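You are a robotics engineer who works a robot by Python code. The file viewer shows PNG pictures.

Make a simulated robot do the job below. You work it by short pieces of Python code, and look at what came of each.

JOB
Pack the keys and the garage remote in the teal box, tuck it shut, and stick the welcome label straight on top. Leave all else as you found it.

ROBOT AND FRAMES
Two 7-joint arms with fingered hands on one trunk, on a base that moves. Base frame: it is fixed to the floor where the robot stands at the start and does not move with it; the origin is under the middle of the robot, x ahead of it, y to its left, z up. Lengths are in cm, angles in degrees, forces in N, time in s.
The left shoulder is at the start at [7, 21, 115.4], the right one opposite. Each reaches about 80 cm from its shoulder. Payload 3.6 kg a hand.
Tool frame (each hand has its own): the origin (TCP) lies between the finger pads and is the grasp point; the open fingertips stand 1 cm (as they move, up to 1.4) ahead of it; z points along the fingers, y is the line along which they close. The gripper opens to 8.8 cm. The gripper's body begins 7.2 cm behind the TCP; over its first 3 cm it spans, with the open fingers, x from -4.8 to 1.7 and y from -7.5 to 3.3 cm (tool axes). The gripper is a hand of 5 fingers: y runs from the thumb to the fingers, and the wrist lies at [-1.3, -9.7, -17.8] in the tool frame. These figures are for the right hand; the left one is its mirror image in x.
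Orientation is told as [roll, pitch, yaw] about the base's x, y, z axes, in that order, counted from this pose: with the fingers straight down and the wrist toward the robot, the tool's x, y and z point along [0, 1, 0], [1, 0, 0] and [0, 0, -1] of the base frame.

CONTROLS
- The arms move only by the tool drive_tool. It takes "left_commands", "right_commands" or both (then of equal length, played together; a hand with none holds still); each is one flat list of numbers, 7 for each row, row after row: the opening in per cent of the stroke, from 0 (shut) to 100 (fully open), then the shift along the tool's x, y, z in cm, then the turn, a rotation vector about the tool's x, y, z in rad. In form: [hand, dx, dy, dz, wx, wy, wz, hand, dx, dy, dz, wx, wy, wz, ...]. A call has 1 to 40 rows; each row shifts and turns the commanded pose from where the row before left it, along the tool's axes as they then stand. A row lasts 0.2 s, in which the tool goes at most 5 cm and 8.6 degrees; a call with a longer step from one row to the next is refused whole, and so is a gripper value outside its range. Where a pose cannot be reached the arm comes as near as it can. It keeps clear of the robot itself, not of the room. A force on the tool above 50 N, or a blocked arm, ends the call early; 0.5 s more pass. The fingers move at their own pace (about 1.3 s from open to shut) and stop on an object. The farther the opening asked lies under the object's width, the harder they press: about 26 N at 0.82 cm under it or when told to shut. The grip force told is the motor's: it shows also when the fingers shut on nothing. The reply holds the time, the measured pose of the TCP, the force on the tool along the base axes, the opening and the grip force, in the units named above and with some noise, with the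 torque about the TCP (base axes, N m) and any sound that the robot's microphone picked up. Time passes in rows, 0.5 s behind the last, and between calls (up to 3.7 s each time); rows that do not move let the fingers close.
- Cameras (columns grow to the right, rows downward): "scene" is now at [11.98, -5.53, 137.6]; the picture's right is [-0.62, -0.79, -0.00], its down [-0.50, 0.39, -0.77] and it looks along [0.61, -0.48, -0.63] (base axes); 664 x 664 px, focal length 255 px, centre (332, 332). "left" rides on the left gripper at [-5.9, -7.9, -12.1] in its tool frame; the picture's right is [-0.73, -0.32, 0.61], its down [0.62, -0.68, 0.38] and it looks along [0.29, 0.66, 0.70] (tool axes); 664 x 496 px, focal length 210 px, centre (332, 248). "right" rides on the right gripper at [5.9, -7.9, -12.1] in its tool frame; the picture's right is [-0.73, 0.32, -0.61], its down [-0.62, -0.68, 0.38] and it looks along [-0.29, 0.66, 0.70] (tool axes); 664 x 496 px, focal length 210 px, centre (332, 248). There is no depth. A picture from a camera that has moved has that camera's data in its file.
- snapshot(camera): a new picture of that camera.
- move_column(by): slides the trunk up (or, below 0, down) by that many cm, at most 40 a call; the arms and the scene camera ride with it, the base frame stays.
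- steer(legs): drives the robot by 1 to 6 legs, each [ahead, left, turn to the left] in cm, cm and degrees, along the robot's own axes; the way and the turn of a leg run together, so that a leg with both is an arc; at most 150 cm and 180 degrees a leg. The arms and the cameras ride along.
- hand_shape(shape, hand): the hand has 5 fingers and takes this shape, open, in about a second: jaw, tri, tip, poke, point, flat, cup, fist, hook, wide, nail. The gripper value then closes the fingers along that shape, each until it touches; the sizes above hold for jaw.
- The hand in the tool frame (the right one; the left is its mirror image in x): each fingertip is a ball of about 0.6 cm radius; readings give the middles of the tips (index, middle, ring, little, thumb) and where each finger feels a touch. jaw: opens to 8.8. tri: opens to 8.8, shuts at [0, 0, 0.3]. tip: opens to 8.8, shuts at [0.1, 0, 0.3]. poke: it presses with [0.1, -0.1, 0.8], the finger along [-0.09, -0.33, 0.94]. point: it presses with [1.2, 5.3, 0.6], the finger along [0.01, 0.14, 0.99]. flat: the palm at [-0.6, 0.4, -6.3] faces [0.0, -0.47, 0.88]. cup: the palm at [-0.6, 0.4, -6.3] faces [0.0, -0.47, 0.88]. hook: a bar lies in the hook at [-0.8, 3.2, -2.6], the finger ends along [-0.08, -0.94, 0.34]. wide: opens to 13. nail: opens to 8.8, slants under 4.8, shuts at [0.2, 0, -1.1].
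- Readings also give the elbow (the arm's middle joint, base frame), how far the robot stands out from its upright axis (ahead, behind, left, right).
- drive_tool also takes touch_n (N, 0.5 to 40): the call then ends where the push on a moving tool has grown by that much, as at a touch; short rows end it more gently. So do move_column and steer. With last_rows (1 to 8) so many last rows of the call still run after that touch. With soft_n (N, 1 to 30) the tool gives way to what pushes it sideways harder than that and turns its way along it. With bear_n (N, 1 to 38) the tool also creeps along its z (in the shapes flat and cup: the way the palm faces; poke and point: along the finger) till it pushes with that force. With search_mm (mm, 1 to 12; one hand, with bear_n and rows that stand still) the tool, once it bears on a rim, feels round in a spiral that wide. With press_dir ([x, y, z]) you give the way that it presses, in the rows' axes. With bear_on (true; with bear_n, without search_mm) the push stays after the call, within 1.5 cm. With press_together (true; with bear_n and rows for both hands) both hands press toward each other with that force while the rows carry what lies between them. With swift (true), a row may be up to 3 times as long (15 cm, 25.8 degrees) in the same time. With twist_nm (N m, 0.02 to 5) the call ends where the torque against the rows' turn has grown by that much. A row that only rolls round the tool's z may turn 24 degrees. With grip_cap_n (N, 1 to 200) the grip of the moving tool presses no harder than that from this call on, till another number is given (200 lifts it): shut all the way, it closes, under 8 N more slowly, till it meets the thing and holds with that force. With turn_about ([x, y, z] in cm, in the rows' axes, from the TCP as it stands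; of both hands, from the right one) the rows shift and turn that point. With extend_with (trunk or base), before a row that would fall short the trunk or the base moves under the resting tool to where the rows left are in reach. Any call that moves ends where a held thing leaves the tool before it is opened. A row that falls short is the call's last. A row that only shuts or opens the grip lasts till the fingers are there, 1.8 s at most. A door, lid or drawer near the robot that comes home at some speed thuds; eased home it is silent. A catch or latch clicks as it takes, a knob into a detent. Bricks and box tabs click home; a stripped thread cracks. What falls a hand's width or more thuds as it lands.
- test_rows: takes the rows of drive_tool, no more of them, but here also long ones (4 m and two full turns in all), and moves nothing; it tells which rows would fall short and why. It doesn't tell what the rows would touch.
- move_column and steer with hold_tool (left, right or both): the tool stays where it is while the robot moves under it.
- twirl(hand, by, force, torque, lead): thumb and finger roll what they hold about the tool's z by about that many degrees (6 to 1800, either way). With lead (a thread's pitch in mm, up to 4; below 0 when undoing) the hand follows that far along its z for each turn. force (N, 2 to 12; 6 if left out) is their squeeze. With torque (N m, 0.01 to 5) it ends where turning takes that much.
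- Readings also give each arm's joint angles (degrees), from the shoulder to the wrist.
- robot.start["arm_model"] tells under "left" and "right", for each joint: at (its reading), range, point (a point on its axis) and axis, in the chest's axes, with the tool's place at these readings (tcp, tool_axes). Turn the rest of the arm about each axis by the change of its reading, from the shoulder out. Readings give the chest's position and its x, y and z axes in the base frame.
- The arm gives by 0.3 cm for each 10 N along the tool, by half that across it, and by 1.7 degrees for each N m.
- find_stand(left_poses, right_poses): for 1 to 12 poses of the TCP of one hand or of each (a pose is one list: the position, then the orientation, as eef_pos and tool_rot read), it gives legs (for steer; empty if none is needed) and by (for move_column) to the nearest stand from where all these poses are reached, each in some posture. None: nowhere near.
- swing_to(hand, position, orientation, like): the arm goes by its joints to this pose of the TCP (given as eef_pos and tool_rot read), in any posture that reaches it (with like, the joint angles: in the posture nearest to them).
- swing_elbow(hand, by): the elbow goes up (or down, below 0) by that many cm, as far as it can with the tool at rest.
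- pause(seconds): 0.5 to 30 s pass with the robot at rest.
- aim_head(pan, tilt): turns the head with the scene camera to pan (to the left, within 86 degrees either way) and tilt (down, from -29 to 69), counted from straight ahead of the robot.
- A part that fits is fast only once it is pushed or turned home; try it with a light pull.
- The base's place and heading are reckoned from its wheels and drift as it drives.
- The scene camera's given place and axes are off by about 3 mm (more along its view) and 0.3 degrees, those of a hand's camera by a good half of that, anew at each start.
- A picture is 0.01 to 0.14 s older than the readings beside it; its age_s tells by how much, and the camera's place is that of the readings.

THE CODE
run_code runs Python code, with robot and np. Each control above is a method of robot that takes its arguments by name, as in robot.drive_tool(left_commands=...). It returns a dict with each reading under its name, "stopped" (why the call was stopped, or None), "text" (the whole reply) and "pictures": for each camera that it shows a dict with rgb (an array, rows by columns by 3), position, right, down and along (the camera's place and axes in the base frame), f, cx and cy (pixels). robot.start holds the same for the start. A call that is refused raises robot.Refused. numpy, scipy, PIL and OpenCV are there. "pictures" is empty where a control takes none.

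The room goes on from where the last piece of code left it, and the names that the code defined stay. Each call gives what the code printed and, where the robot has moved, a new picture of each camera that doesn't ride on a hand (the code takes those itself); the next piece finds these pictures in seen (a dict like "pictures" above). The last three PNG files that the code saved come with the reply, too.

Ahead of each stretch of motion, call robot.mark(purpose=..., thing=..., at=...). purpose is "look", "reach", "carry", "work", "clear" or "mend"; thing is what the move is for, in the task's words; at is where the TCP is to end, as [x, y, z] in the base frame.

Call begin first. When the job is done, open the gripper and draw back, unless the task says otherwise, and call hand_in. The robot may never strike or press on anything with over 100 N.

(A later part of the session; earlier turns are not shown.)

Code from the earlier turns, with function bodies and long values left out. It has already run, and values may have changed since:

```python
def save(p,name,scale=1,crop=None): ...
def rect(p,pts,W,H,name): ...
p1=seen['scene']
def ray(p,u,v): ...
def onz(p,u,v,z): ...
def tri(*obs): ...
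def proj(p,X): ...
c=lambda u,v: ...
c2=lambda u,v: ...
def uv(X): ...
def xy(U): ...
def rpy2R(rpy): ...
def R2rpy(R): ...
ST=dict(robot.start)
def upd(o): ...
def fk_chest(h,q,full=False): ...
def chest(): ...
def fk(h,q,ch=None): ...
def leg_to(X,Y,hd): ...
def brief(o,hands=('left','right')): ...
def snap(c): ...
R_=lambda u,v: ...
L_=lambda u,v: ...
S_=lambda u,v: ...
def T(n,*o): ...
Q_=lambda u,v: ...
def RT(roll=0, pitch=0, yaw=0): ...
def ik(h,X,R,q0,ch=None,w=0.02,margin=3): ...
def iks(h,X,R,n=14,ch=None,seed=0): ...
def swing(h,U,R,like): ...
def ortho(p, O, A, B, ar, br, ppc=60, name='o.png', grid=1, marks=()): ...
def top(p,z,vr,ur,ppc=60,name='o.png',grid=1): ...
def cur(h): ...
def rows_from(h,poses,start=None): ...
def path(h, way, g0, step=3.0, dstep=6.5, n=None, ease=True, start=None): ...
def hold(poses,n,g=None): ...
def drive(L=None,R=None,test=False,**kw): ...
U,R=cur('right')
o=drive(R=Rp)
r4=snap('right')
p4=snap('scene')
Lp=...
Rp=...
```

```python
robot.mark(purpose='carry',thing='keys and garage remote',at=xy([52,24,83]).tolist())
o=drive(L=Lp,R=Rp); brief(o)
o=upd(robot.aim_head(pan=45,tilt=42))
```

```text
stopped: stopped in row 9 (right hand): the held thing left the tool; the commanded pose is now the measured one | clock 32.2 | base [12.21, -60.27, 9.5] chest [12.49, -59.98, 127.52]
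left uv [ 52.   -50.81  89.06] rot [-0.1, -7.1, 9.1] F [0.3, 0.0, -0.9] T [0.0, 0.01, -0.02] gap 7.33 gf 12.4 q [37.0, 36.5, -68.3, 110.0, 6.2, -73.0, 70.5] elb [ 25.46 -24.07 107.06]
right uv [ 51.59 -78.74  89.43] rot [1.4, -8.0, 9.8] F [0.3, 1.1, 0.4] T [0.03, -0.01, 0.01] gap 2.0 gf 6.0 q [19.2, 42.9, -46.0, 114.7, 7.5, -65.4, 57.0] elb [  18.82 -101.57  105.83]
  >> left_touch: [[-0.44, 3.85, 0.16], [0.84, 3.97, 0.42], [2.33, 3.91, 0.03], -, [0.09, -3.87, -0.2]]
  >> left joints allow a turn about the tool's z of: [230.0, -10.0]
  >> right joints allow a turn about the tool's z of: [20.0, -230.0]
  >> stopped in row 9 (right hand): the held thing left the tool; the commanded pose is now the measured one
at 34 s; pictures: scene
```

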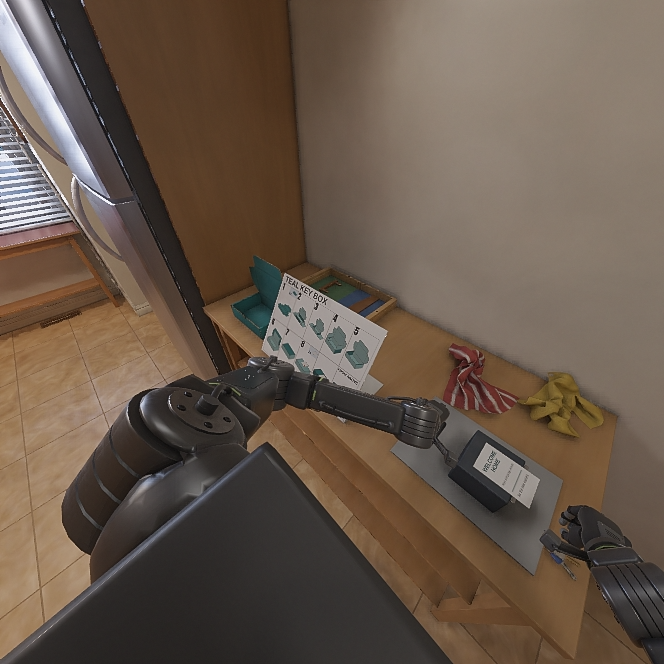

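```python
p5=seen['scene']; r5=snap('right'); l5=snap('left')
print(o['text'])
save(r5,'r.png',2)
top(r5,80.7,(-72,-90),(42,62),55,'a.png')
save(p5,'b.png',8,(500,490,640,640))
```

```text
clock: 33.7
left_eef_pos: [59.34, -41.64, 89.13]
left_tool_rot: [-0.1, -7.2, 9.1]
left_ft_force: [0.4, 0.0, -0.2]
left_wrist_torque: [0.02, 0.01, -0.01]
left_finger_gap: 7.33
left_finger_force: 11.6
left_shape: jaw
left_fingertips: [[-0.46, 4.19, 0.29], [0.95, 4.18, 0.39], [2.39, 4.25, 0.04], [3.61, 3.76, -1.18], [-0.07, -4.37, 0.24]]
left_touch: [[-0.53, 3.91, 0.07], [0.87, 3.9, 0.35], [2.32, 3.92, 0.0], -, [-0.09, -3.9, -0.15]]
left_joint angles: [37.0, 36.5, -68.3, 110.3, 6.2, -73.1, 70.5]
left_elbow: [29.08, -19.54, 107.06]
right_eef_pos: [63.56, -69.12, 89.41]
right_tool_rot: [1.4, -8.1, 9.8]
right_ft_force: [0.1, -0.1, 0.0]
right_wrist_torque: [0.01, 0.01, -0.01]
right_finger_gap: 1.46
right_finger_force: 7.1
right_shape: tri
right_fingertips: [[0.77, 1.01, 0.2], [-0.72, 1.01, 0.05], [-2.1, -0.59, -5.45], [-3.0, -0.56, -5.94], [0.13, -0.51, -0.02]]
right_joint angles: [19.2, 43.0, -46.0, 114.8, 7.5, -65.4, 57.1]
right_elbow: [35.33, -97.07, 105.83]
trunk travel left (down, up): [-81.0, 13.0]
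robot x, y, heading: [12.21, -60.27, 9.5]
stands out: [55.7, 26.7, 44.1, 48.1]
chest position: [12.25, -60.05, 127.47]
chest axes: [[0.9855, 0.1699, -0.0023], [-0.1699, 0.9855, 0.0002], [0.0023, 0.0002, 1.0]]
head pan, tilt: [45.1, 41.9]
at 34 s; pictures: r.png, a.png, b.png
```

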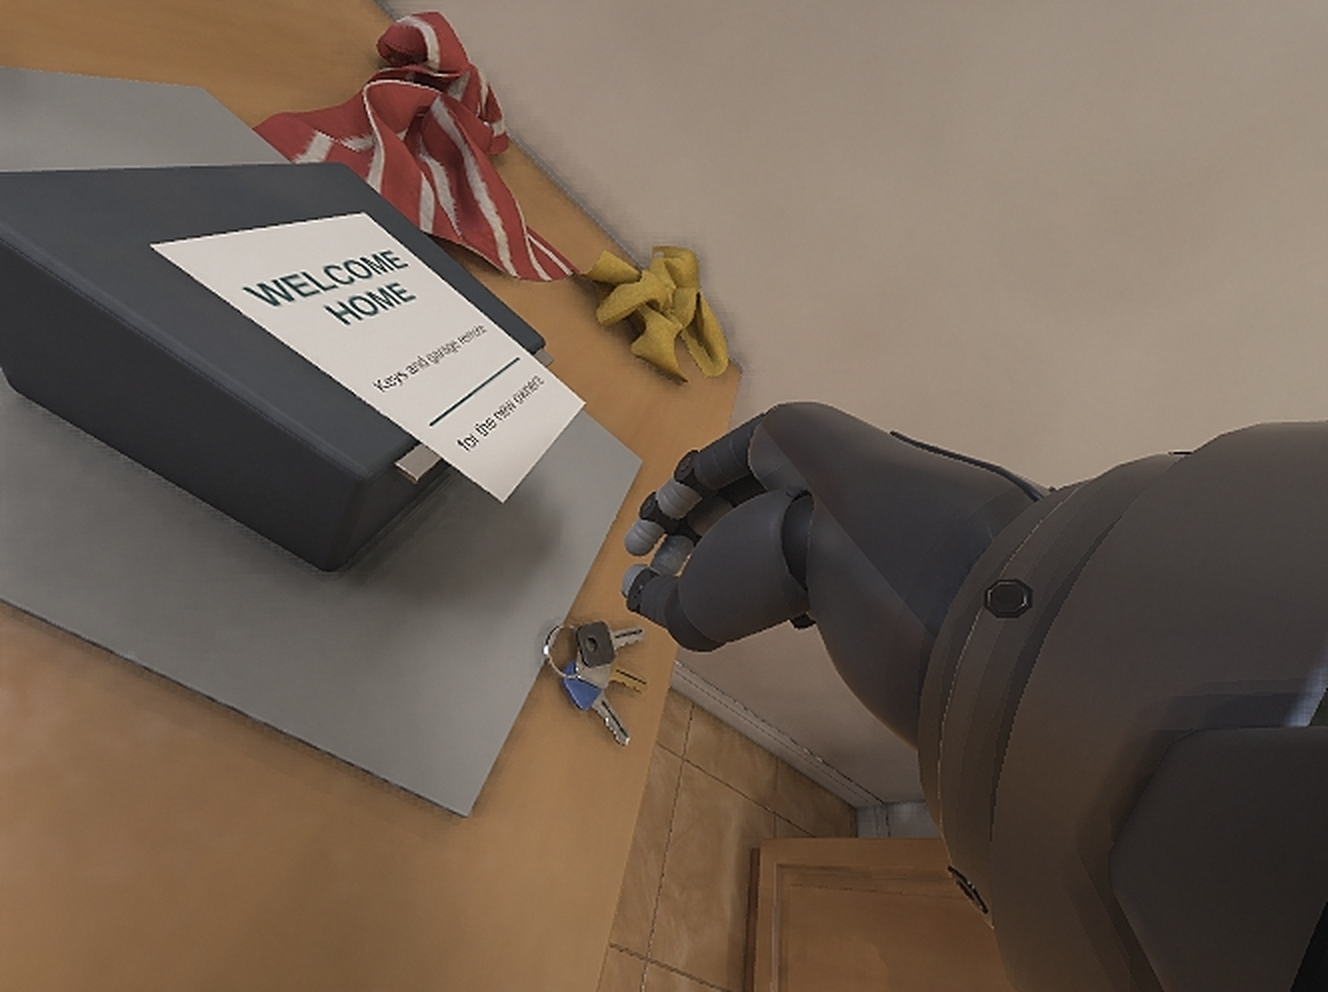

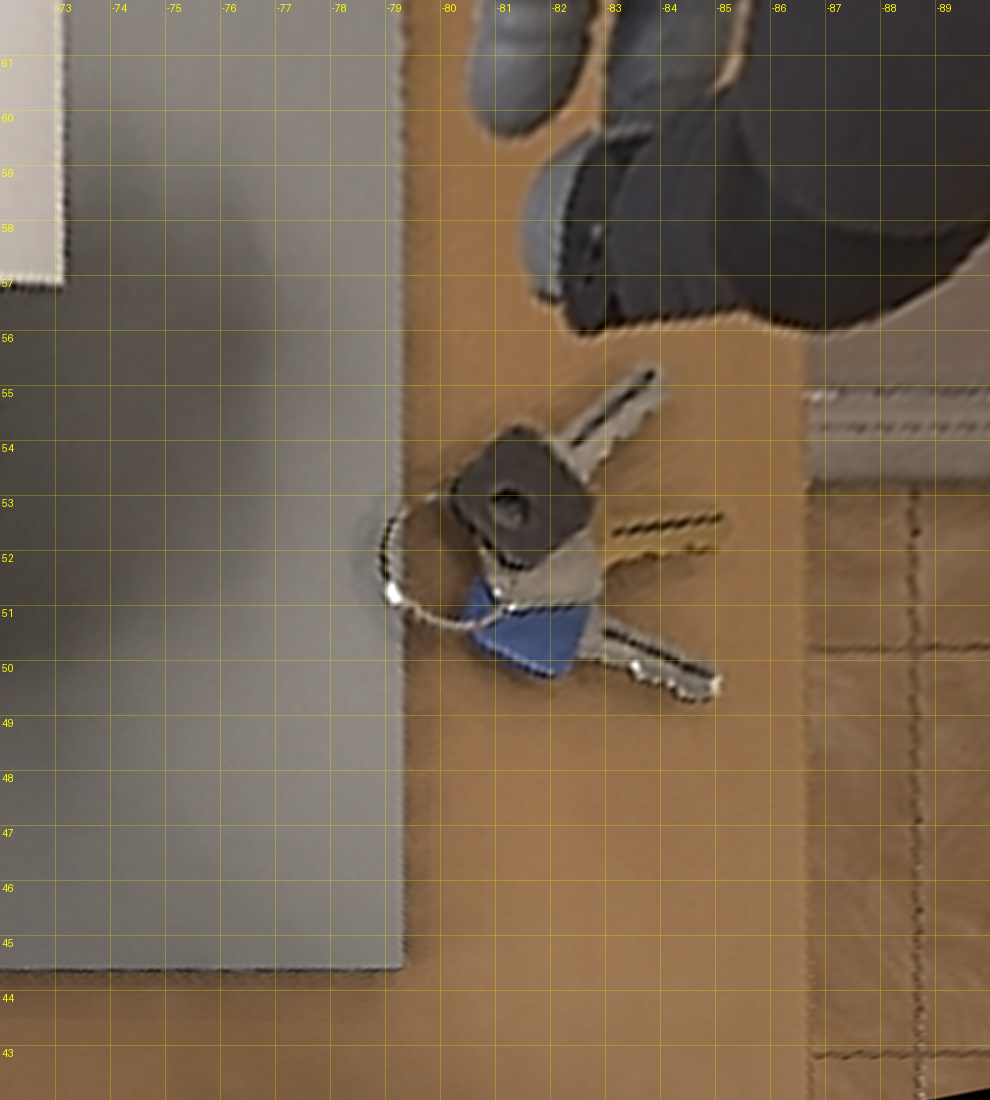

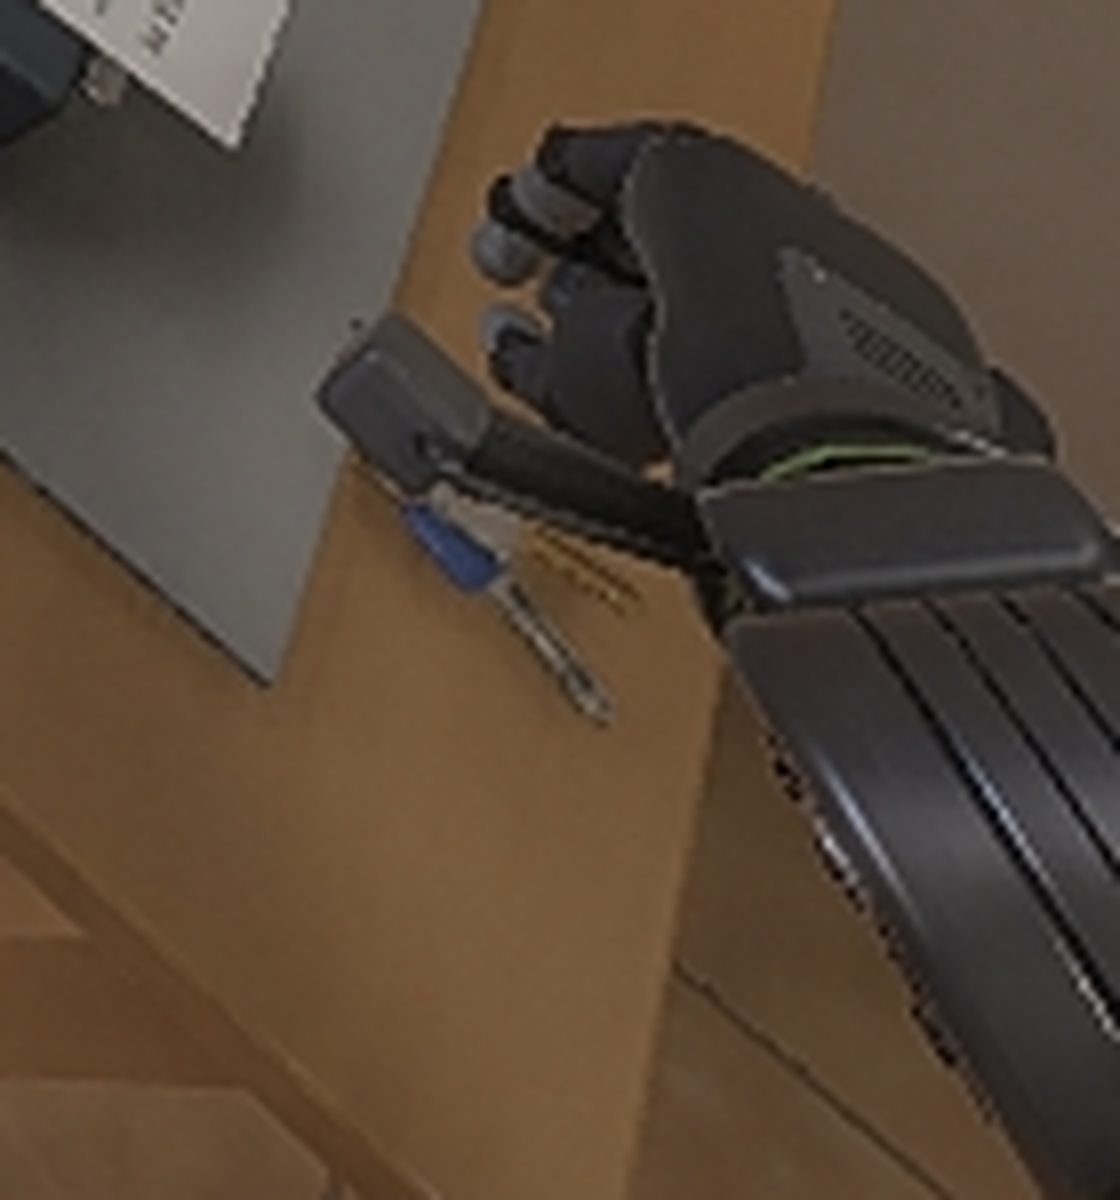

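```python
robot.mark(purpose='mend',thing='keys',at=xy([52.15,-82.25,81.1]).tolist())
RK=RT(0,0.5,4)
Rp=path('right',[([52.0,-81.5,85.5],RT(0,-2,3),66),([52.15,-82.25,82.3],RK,64)],30,step=1.3)
Rp=[(U,R,max(g,64) if i>1 else 64) for i,(U,R,g) in enumerate(Rp)]
o=drive(R=Rp); brief(o,['right']); print(o['right_fingertips'])
r6=snap('right'); save(r6,'r.png',4,(180,170,460,440))
top(r6,80.7,(-76,-88),(46,58),70,'a.png')
```

```text
stopped: None | clock 36.1 | base [12.21, -60.27, 9.5] chest [12.27, -60.06, 127.47]
right uv [ 52.2  -82.42  82.48] rot [-0.1, 0.5, 13.3] F [0.0, -0.4, 0.5] T [0.02, 0.0, 0.03] gap 5.89 gf 0.0 q [21.4, 42.8, -48.4, 99.1, 18.2, -55.5, 46.8] elb [  19.45 -101.57  106.09]
  >> left_touch: [[-0.44, 3.85, 0.01], [0.94, 3.82, 0.49], [2.23, 3.9, -0.1], -, [0.07, -3.91, -0.2]]
  >> right joints allow a turn about the tool's z of: [30.0, -130.0]
[[0.71, 3.52, 0.29], [-0.68, 3.43, 0.27], [-2.07, -0.66, -4.59], [-2.96, -0.66, -5.22], [-0.06, -3.44, 0.26]]
at 36 s; pictures: scene, r.png, a.png
```

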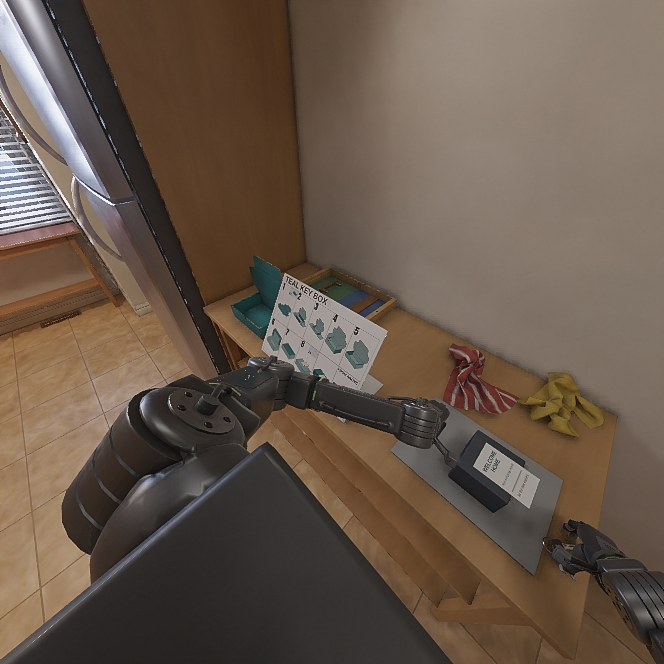

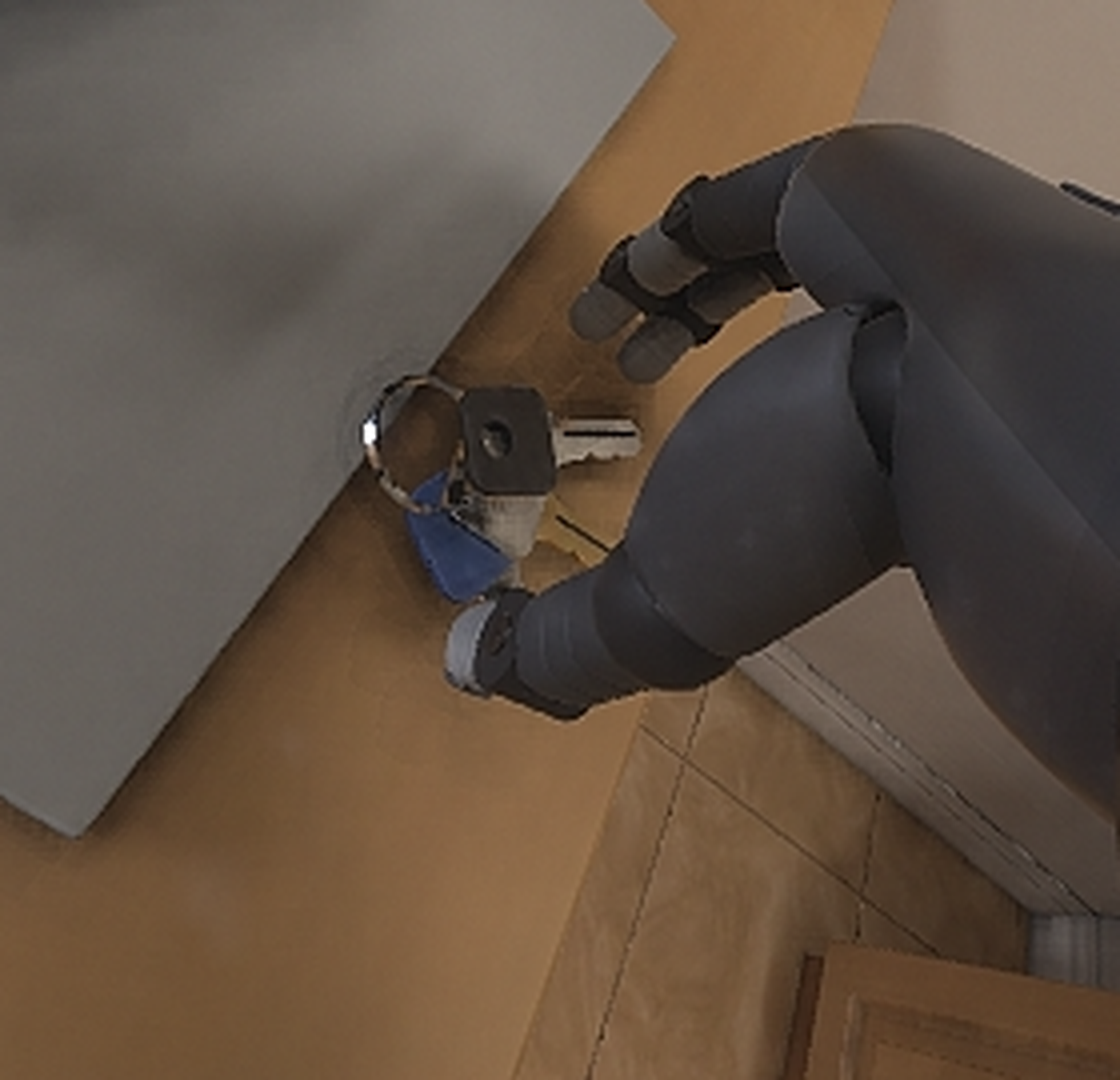

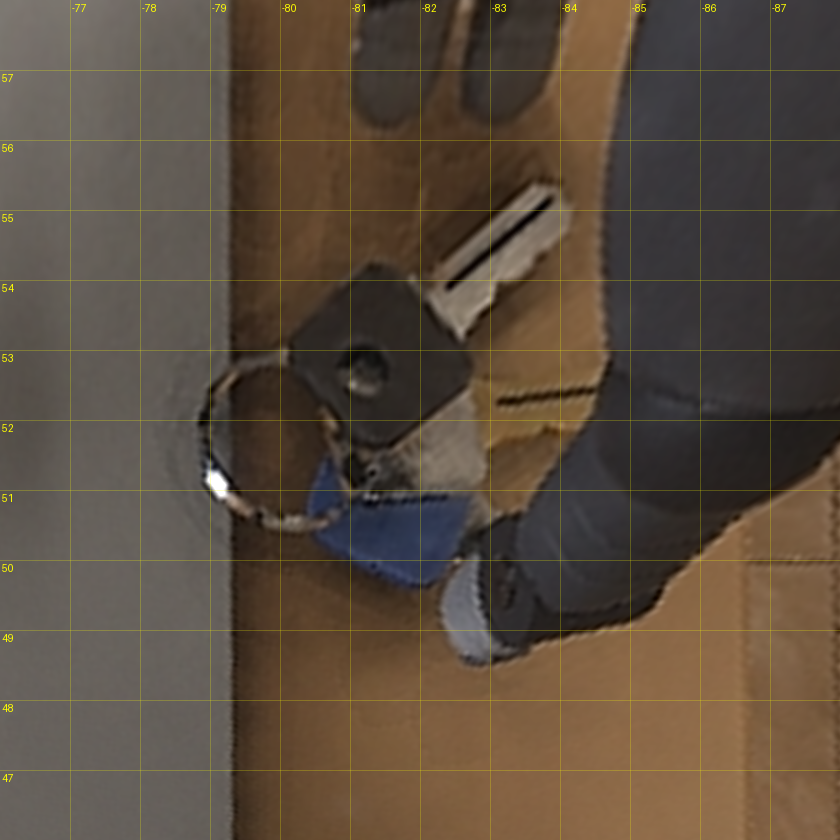

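```python
Rp=path('right',[([52.15,-82.2,80.7],RK,64)],64,step=0.2,ease=False)
o=drive(R=Rp,touch_n=5); brief(o,['right']); print(o['right_fingertips'])
```

```text
stopped: stopped in row 9 (right hand): the force on the tool changed by as much as was asked; the commanded pose now lies on the row's line, as far along as the tool got | clock 38.6 | base [12.21, -60.27, 9.5] chest [12.27, -60.05, 127.46]
right uv [ 52.26 -82.2   81.06] rot [-0.2, 0.4, 13.3] F [0.7, 0.5, 1.0] T [0.0, -0.07, 0.01] gap 5.87 gf 0.1 q [20.7, 41.5, -48.6, 96.9, 16.7, -53.7, 46.9] elb [  19.48 -101.02  105.23]
  >> left_touch: [[-0.49, 3.94, 0.02], [0.95, 3.85, 0.41], [2.35, 3.92, -0.07], -, [-0.02, -3.87, -0.22]]
  >> right_touch: [-, [-0.99, 3.46, 1.0], -, -, -]
  >> right joints allow a turn about the tool's z of: [40.0, -130.0]
  >> stopped in row 9 (right hand): the force on the tool changed by as much as was asked; the commanded pose now lies on the row's line, as far along as the tool got
[[0.69, 3.36, 0.25], [-0.68, 3.43, 0.27], [-2.07, -0.66, -4.59], [-2.96, -0.66, -5.22], [-0.06, -3.44, 0.26]]
at 39 s; pictures: scene
```

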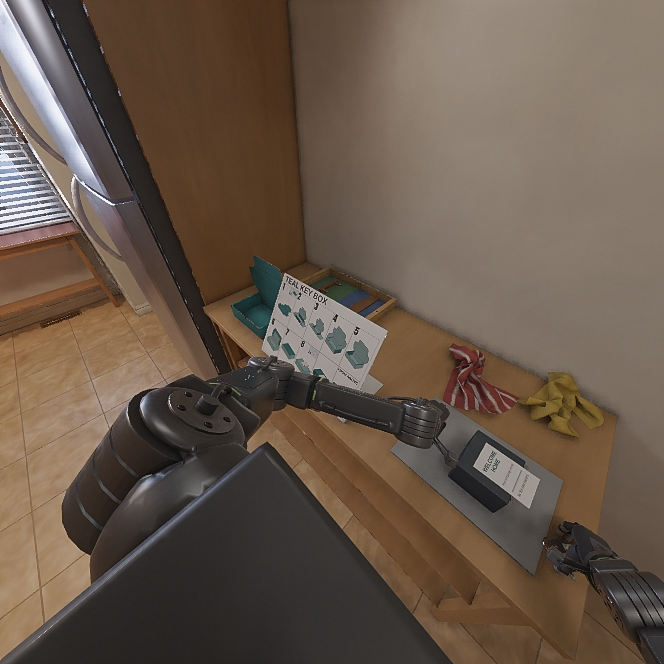

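```python
o=upd(robot.drive_tool(right_commands=[64,0,0,0.13,0,0,0]+[25,0,0,0,0,0,0]*3,grip_cap_n=7.5)); brief(o,['right']); print(o['right_fingertips'])
r6=snap('right'); save(r6,'r.png',5,(220,210,440,410))
```

```text
stopped: None | clock 40.6 | base [12.21, -60.27, 9.5] chest [12.23, -60.03, 127.47]
right uv [ 52.16 -82.19  80.97] rot [-0.1, 0.4, 13.3] F [0.6, 0.5, 2.3] T [0.0, 0.0, 0.0] gap 2.35 gf 7.3 q [20.7, 41.4, -48.6, 96.6, 16.7, -53.5, 46.8] elb [  19.48 -101.02  105.23]
  >> left_mean force: [0.17, -0.06, -0.3]
  >> left_touch: [[-0.46, 3.9, 0.02], [0.94, 3.95, 0.39], [2.27, 3.92, 0.04], -, [0.1, -3.91, -0.2]]
  >> right_mean force: [0.33, 0.57, 3.48]
  >> right_touch: [[0.89, 1.44, 0.66], -, -, -, [0.22, -0.92, 0.06]]
  >> right joints allow a turn about the tool's z of: [40.0, -120.0]
[[0.72, 1.41, 0.33], [-0.73, 1.5, 0.18], [-2.1, -0.65, -5.31], [-2.99, -0.65, -5.81], [-0.04, -1.48, 0.16]]
at 41 s; pictures: scene, r.png
```

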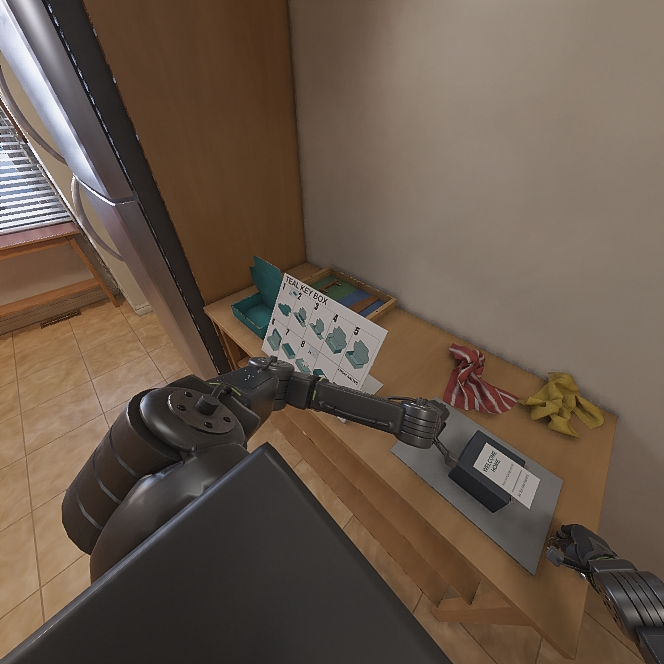

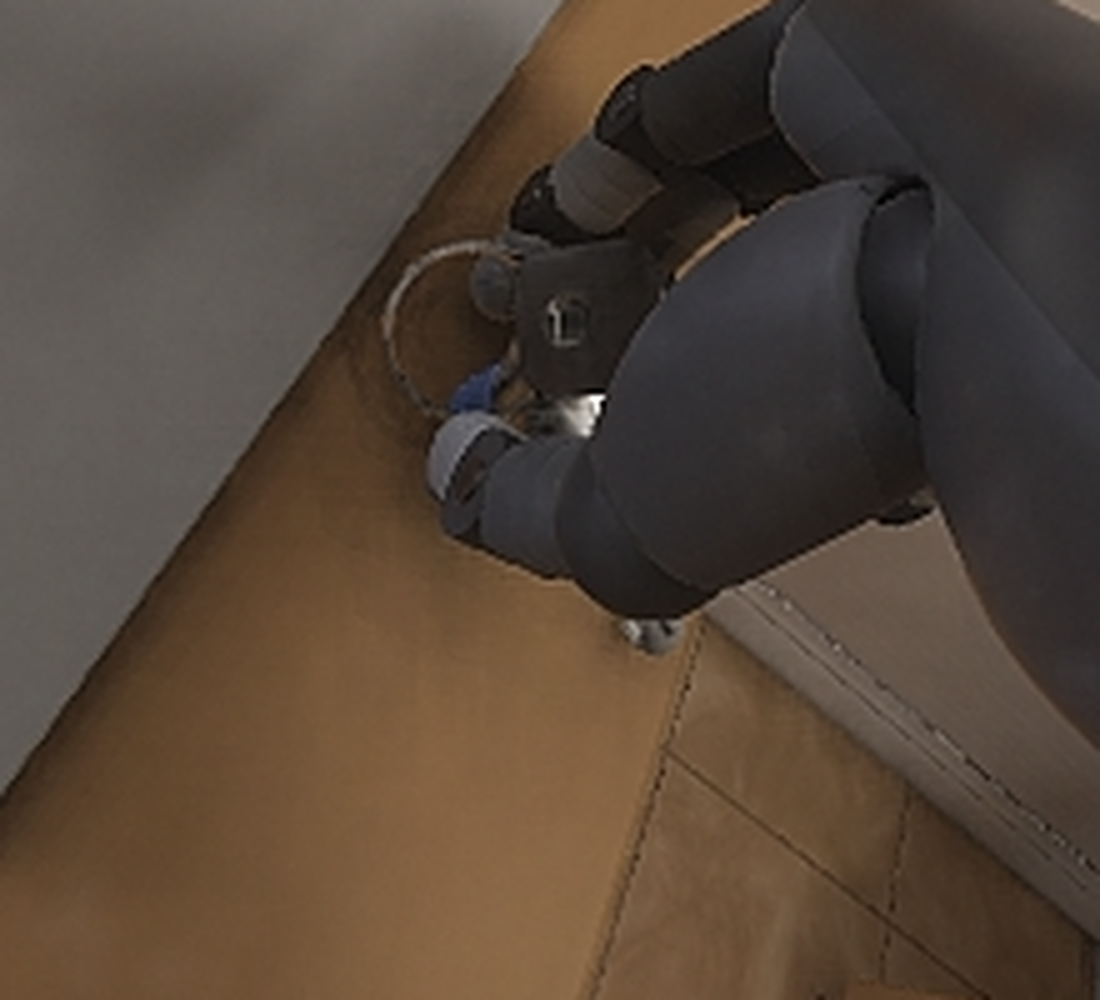

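```python
o=upd(robot.drive_tool(right_commands=[0,0,0,0,0,0,0]*3,grip_cap_n=7.9)); brief(o,['right']); print(o['right_fingertips'])
r6=snap('right'); save(r6,'r.png',5,(220,210,440,410))
p6=snap('scene'); save(p6,'a.png',10,(520,510,620,610))
```

```text
stopped: None | clock 41.7 | base [12.21, -60.27, 9.5] chest [12.2, -60.05, 127.48]
right uv [ 52.12 -82.23  81.  ] rot [-0.2, 0.5, 13.2] F [-0.1, 0.4, 5.1] T [-0.02, -0.01, -0.03] gap 1.45 gf 8.0 q [20.8, 41.4, -48.6, 96.6, 16.7, -53.7, 46.8] elb [  19.48 -101.02  105.23]
  >> left_mean force: [0.13, 0.38, -0.38]
  >> left_touch: [[-0.49, 3.9, 0.02], [0.91, 3.9, 0.41], [2.27, 3.8, 0.02], -, [0.04, -3.9, -0.25]]
  >> right_mean force: [0.3, -0.03, 3.27]
  >> right_touch: [[0.82, 1.56, -1.37], -, [-2.32, 2.03, -2.6], -, [0.14, -0.81, 0.14]]
  >> right joints allow a turn about the tool's z of: [40.0, -120.0]
[[0.84, 0.95, 0.25], [-0.67, 0.78, 0.06], [-2.12, -0.4, -5.55], [-3.09, -0.4, -5.93], [0.04, -1.16, 0.07]]
at 42 s; pictures: scene, r.png, a.png
```

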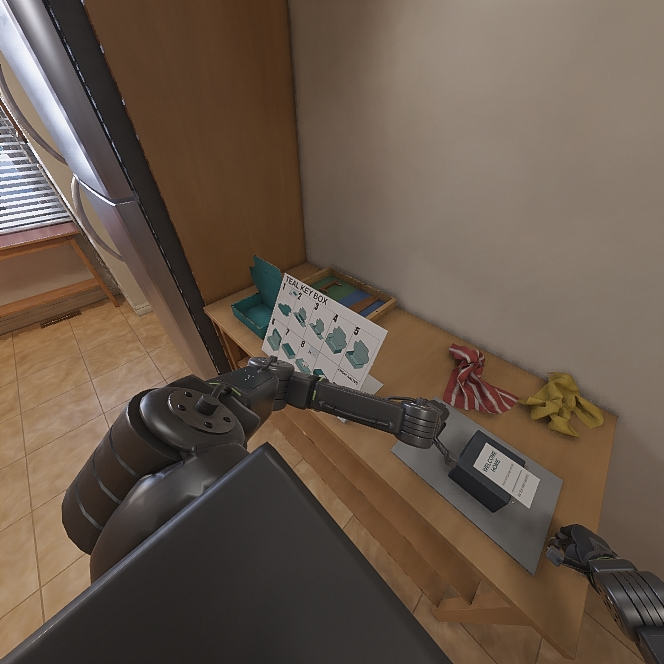

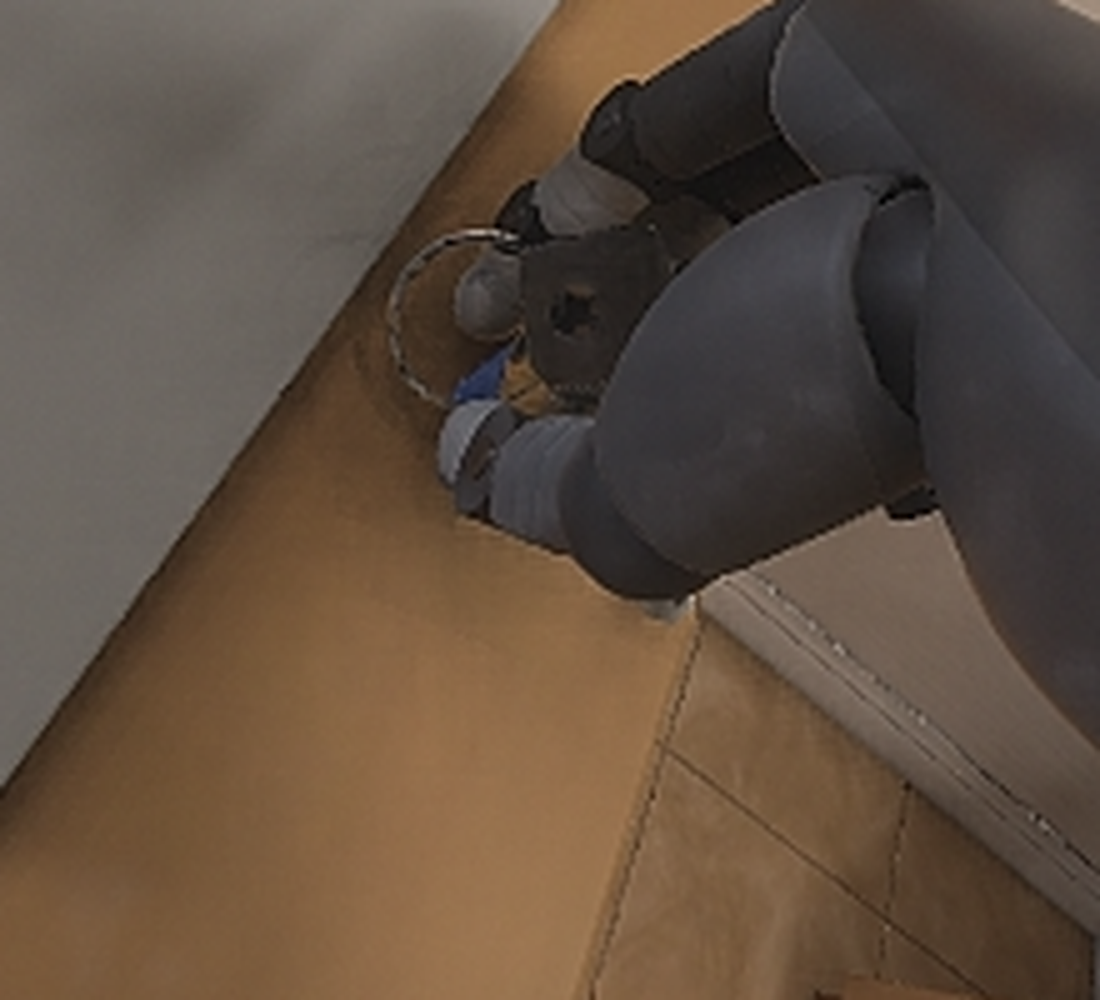

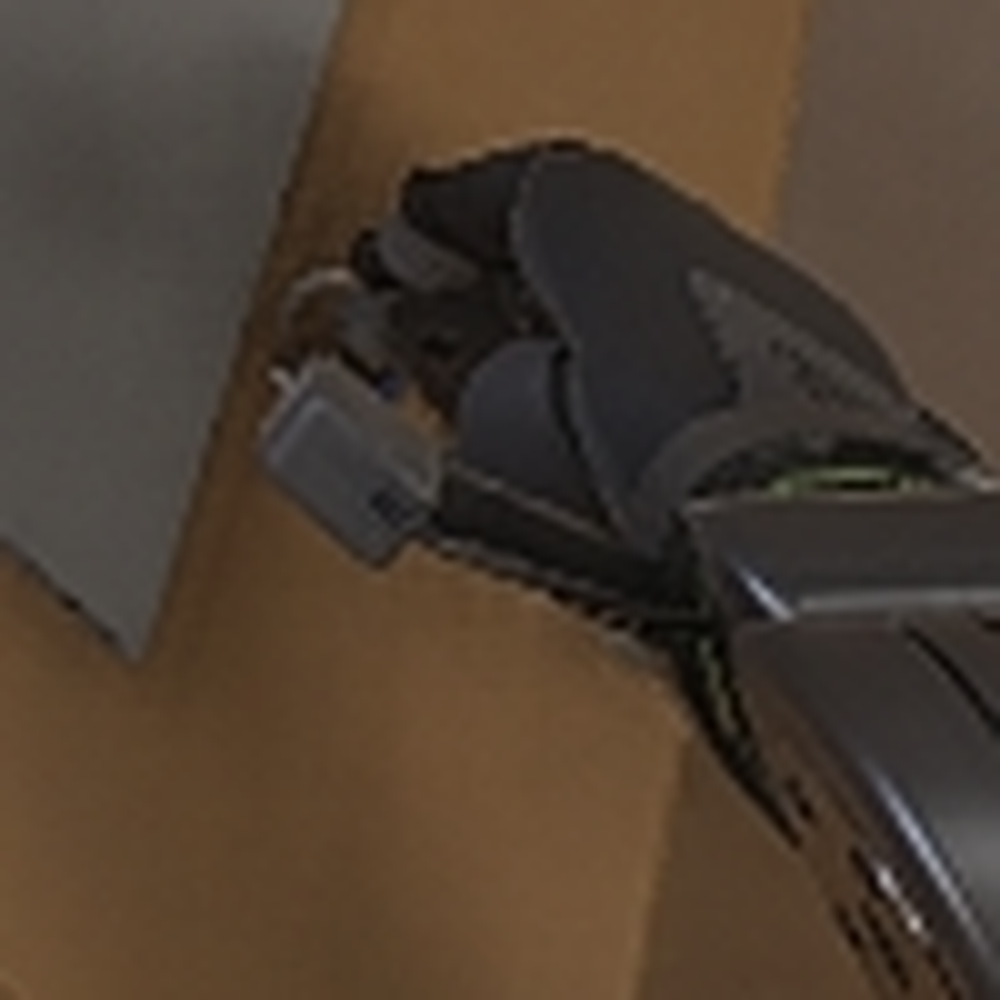

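```python
robot.mark(purpose='carry',thing='keys',at=xy([52,20,83]).tolist())
U,R=cur('right')
Rp=path('right',[(U+[0,0,1.2],R,0),(U+[0,0.5,3.0],R,0)],0,step=0.7)
o=drive(R=Rp,grip_cap_n=10); brief(o,['right']); print(o['right_fingertips'])
r6=snap('right'); save(r6,'r.png',5,(220,210,440,410))
l6=snap('left'); save(l6,'l.png',2)
```

```text
stopped: None | clock 43.5 | base [12.21, -60.27, 9.5] chest [12.27, -60.06, 127.47]
right uv [ 52.22 -81.83  83.68] rot [-0.2, 0.5, 13.3] F [-0.2, -0.1, -0.7] T [0.02, -0.02, -0.01] gap 0.55 gf 6.9 q [21.9, 42.8, -47.6, 101.5, 18.6, -58.3, 46.7] elb [  19.77 -101.49  106.24]
  >> left_touch: [[-0.49, 3.85, 0.08], [0.86, 3.78, 0.35], [2.28, 3.82, -0.07], -, [0.03, -3.99, -0.15]]
  >> right_touch: [[0.58, 0.96, -1.48], [-0.75, 0.24, 0.03], [-2.25, 2.09, -3.69], -, [0.19, -0.36, 0.12]]
  >> right joints allow a turn about the tool's z of: [30.0, -140.0]
[[0.53, 0.45, 0.33], [-0.79, 0.72, 0.23], [-2.12, -0.4, -5.55], [-3.09, -0.4, -5.93], [-0.01, -0.75, 0.04]]
at 43 s; pictures: scene, r.png, l.png
```

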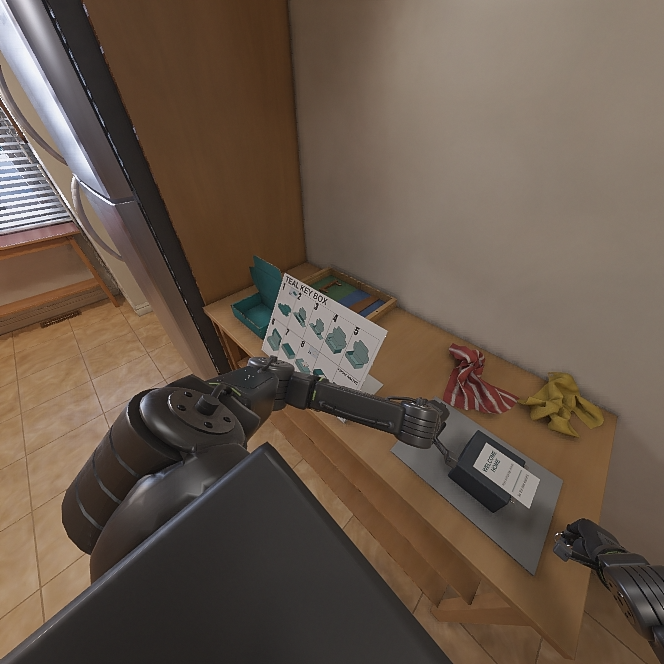

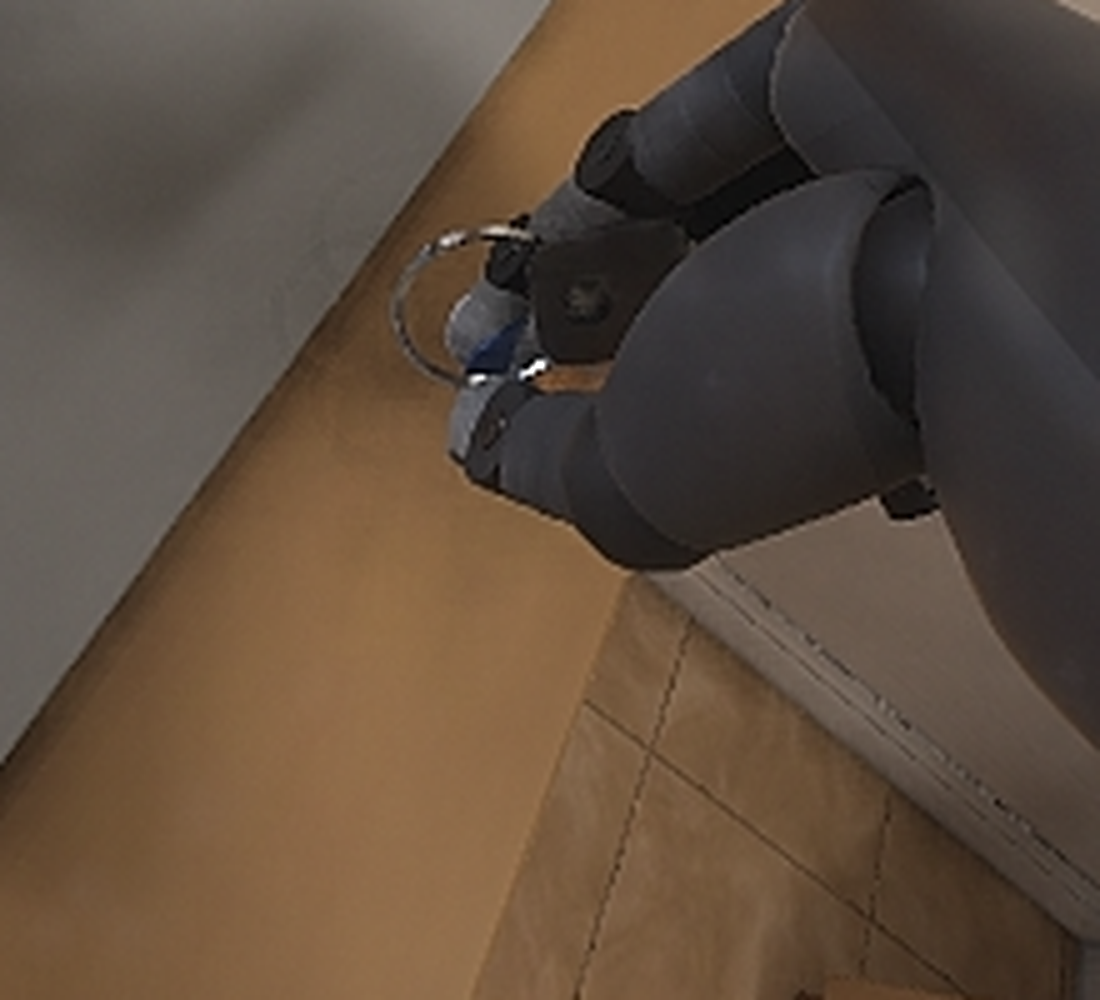

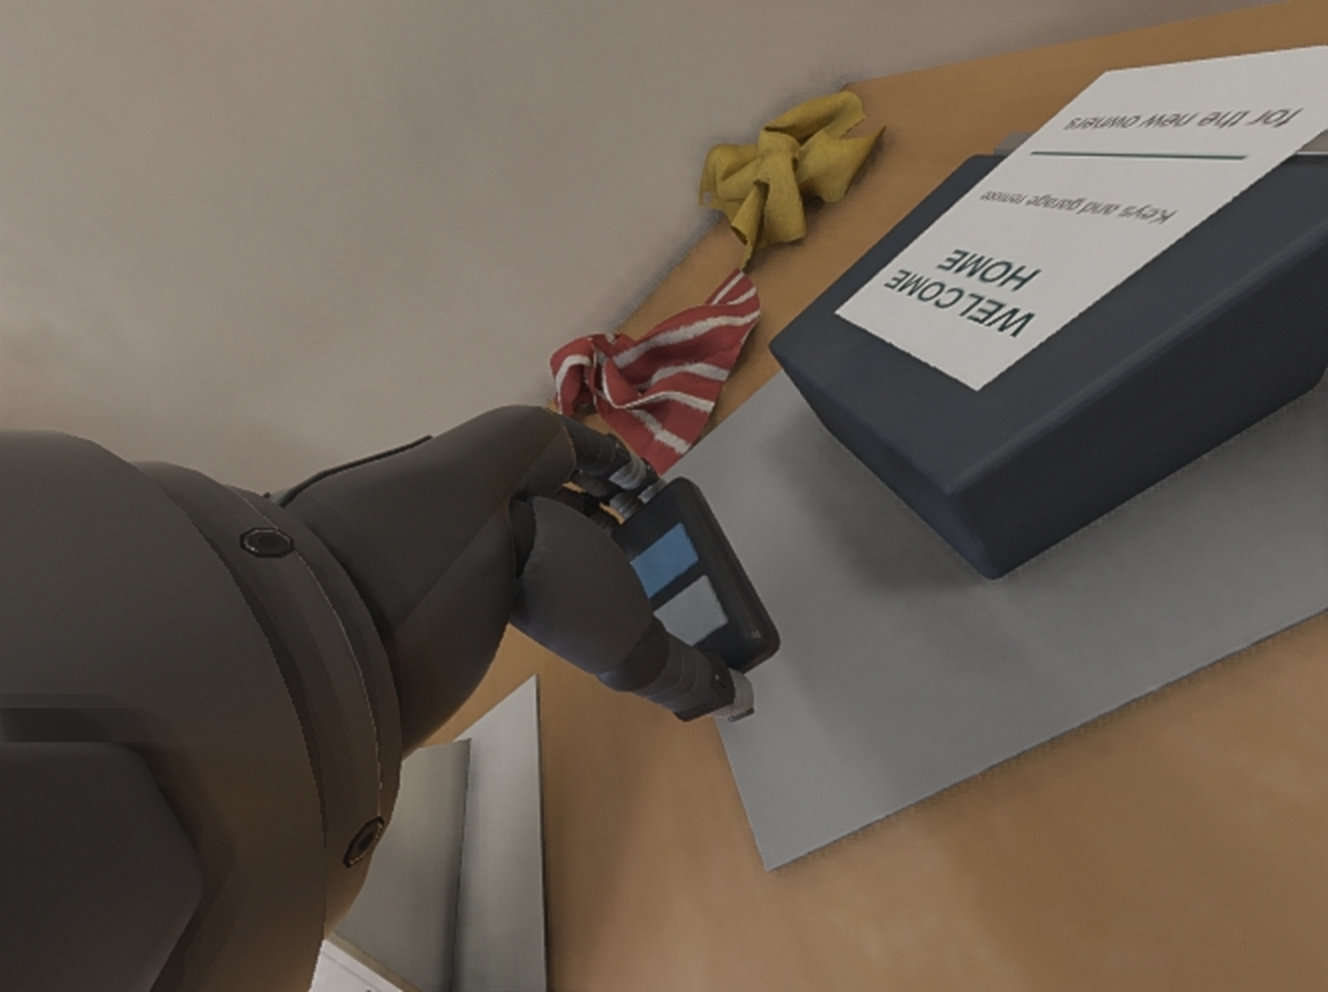

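```python
robot.mark(purpose='carry',thing='keys and garage remote',at=xy([52,24,83]).tolist())
Rp=path('right',[([50,-80.5,88],RT(0,-5,2),0),([45,-77,90.5],RT(0,-14,0),0)],0,step=1.6)
Lp=path('left',[([45,-49,90.5],RT(0,-14,0),60)],60,n=len(Rp))
o=drive(L=Lp,R=Rp); brief(o)
def onv(p,u,v,vv):
    o_,d=ray(p,u,v); o_=uv(o_); d=uv(d); return o_+d*(vv-o_[1])/d[1]
p6=snap('scene')
for n,(a,b) in dict(panel_front_top=(68,0),panel_front=(204,308),panel_back=(289,0),door_corner=(90,205),door_top=(0,30),handle=(72,190),handle2=(30,130)).items():
    print(n,[onv(p6,a,b,vv).round(1) for vv in (52,60,90)])
print('floor',uv(onz(p6,203,378,0)),uv(onz(p6,160,322,0)),uv(onz(p6,150,312,0)))
T('table FL',(p6,204,308),(p1,180+75/6,220+918/6))
```

```text
stopped: None | clock 46.0 | base [12.21, -60.27, 9.5] chest [12.2, -60.04, 127.5]
left uv [ 45.17 -48.9   90.47] rot [0.0, -14.0, 9.5] F [-0.1, -1.2, 0.2] T [-0.01, 0.0, 0.01] gap 7.06 gf 12.5 q [27.6, 44.7, -69.9, 126.0, -9.0, -77.2, 77.3] elb [ 20.89 -20.54 107.05]
right uv [ 45.08 -76.78  90.5 ] rot [0.3, -13.6, 9.9] F [-0.3, 0.4, -0.7] T [-0.01, -0.01, -0.02] gap 0.46 gf 7.5 q [8.0, 44.1, -46.7, 127.8, -8.7, -69.9, 63.2] elb [  14.34 -102.15  104.65]
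  >> left_touch: [[-0.52, 3.75, 0.08], [0.83, 3.77, 0.27], [2.27, 3.72, -0.02], -, [-0.1, -4.05, -0.14]]
  >> right_touch: [[0.7, 0.88, -1.63], [-0.83, 0.27, -0.06], [-2.21, 2.12, -3.77], -, [0.16, -0.38, 0.16]]
  >> left joints allow a turn about the tool's z of: [300.0, 0.0]
  >> right joints allow a turn about the tool's z of: [50.0, -290.0]
panel_front_top [array([ 35.8,  52. , 166.5]), array([ 37.5,  60. , 167.7]), array([ 43.8,  90. , 172.5])]
panel_front [array([37.2, 52. , 80. ]), array([39. , 60. , 74.9]), array([45.7, 90. , 55.5])]
panel_back [array([ 98.9,  52. , 174.6]), array([105.3,  60. , 176.5]), array([129.3,  90. , 183.5])]
door_corner [array([ 19.1,  52. , 127. ]), array([ 19.5,  60. , 125.3]), array([ 21.2,  90. , 119.1])]
door_top [array([ 21.2,  52. , 160.7]), array([ 21.8,  60. , 161.5]), array([ 24.1,  90. , 164.7])]
handle [array([ 17.2,  52. , 131.3]), array([ 17.5,  60. , 129.9]), array([ 18.6,  90. , 124.9])]
handle2 [array([ 16.2,  52. , 144.4]), array([ 16.4,  60. , 144.1]), array([ 17.3,  90. , 142.7])]
floor [27.28 93.39  0.  ] [ 27.03 183.46   0.  ] [ 25.39 206.2    0.  ]
table FL [34.32 39.01 88.45] [0.08 0.08]
at 46 s; pictures: scene
```

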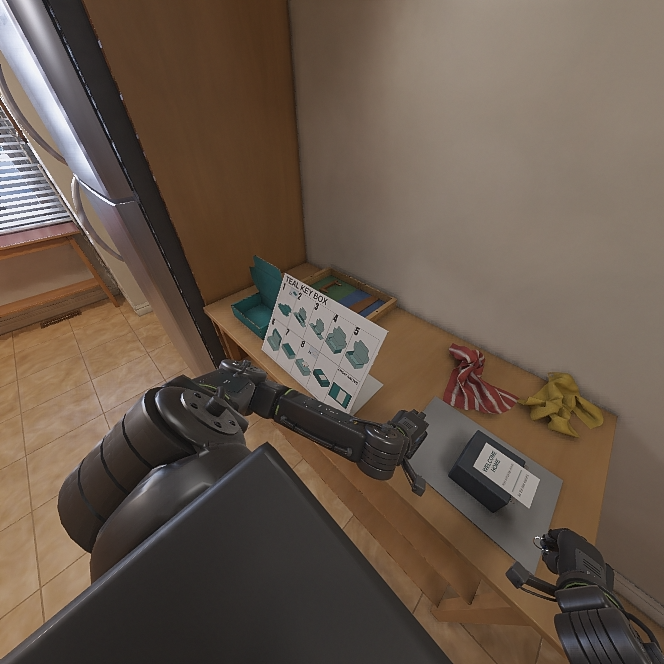

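```python
o=upd(robot.steer(legs=[[-8,11,0],[0,62,0]])); brief(o)
o=upd(robot.aim_head(pan=12,tilt=47))
p7=snap('scene'); l7=snap('left'); r7=snap('right')
save(p7,'a.png',7,(250,220,430,400)); save(l7,'l.png',2); save(r7,'r.png',2)
print(uv(ST['chest position']))
```

```text
stopped: None | clock 50.6 | base [-8.03, 9.17, 10.4] chest [-7.66, 9.44, 127.55]
left uv [36.93 23.07 90.37] rot [0.2, -14.0, 9.8] F [0.0, -0.1, -0.5] T [0.0, 0.02, 0.02] gap 7.12 gf 12.2 q [27.6, 44.7, -69.9, 126.0, -8.9, -77.2, 77.3] elb [ 12.11  51.61 107.21]
right uv [36.97 -4.68 90.45] rot [0.3, -13.9, 10.3] F [-0.5, -0.2, -0.5] T [0.01, -0.01, 0.02] gap 0.46 gf 6.8 q [7.9, 44.2, -46.7, 127.8, -9.0, -69.7, 63.3] elb [  6.33 -30.31 104.64]
  >> left_touch: [[-0.6, 3.82, 0.16], [0.93, 3.8, 0.29], [2.31, 3.85, -0.02], -, [-0.19, -4.02, -0.12]]
  >> right_touch: [[0.7, 0.93, -1.65], [-0.82, 0.3, 0.0], [-2.18, 2.12, -3.66], -, [0.11, -0.4, 0.17]]
[ -6.01  10.76 127.55]
at 52 s; pictures: scene, a.png, l.png, r.png
```

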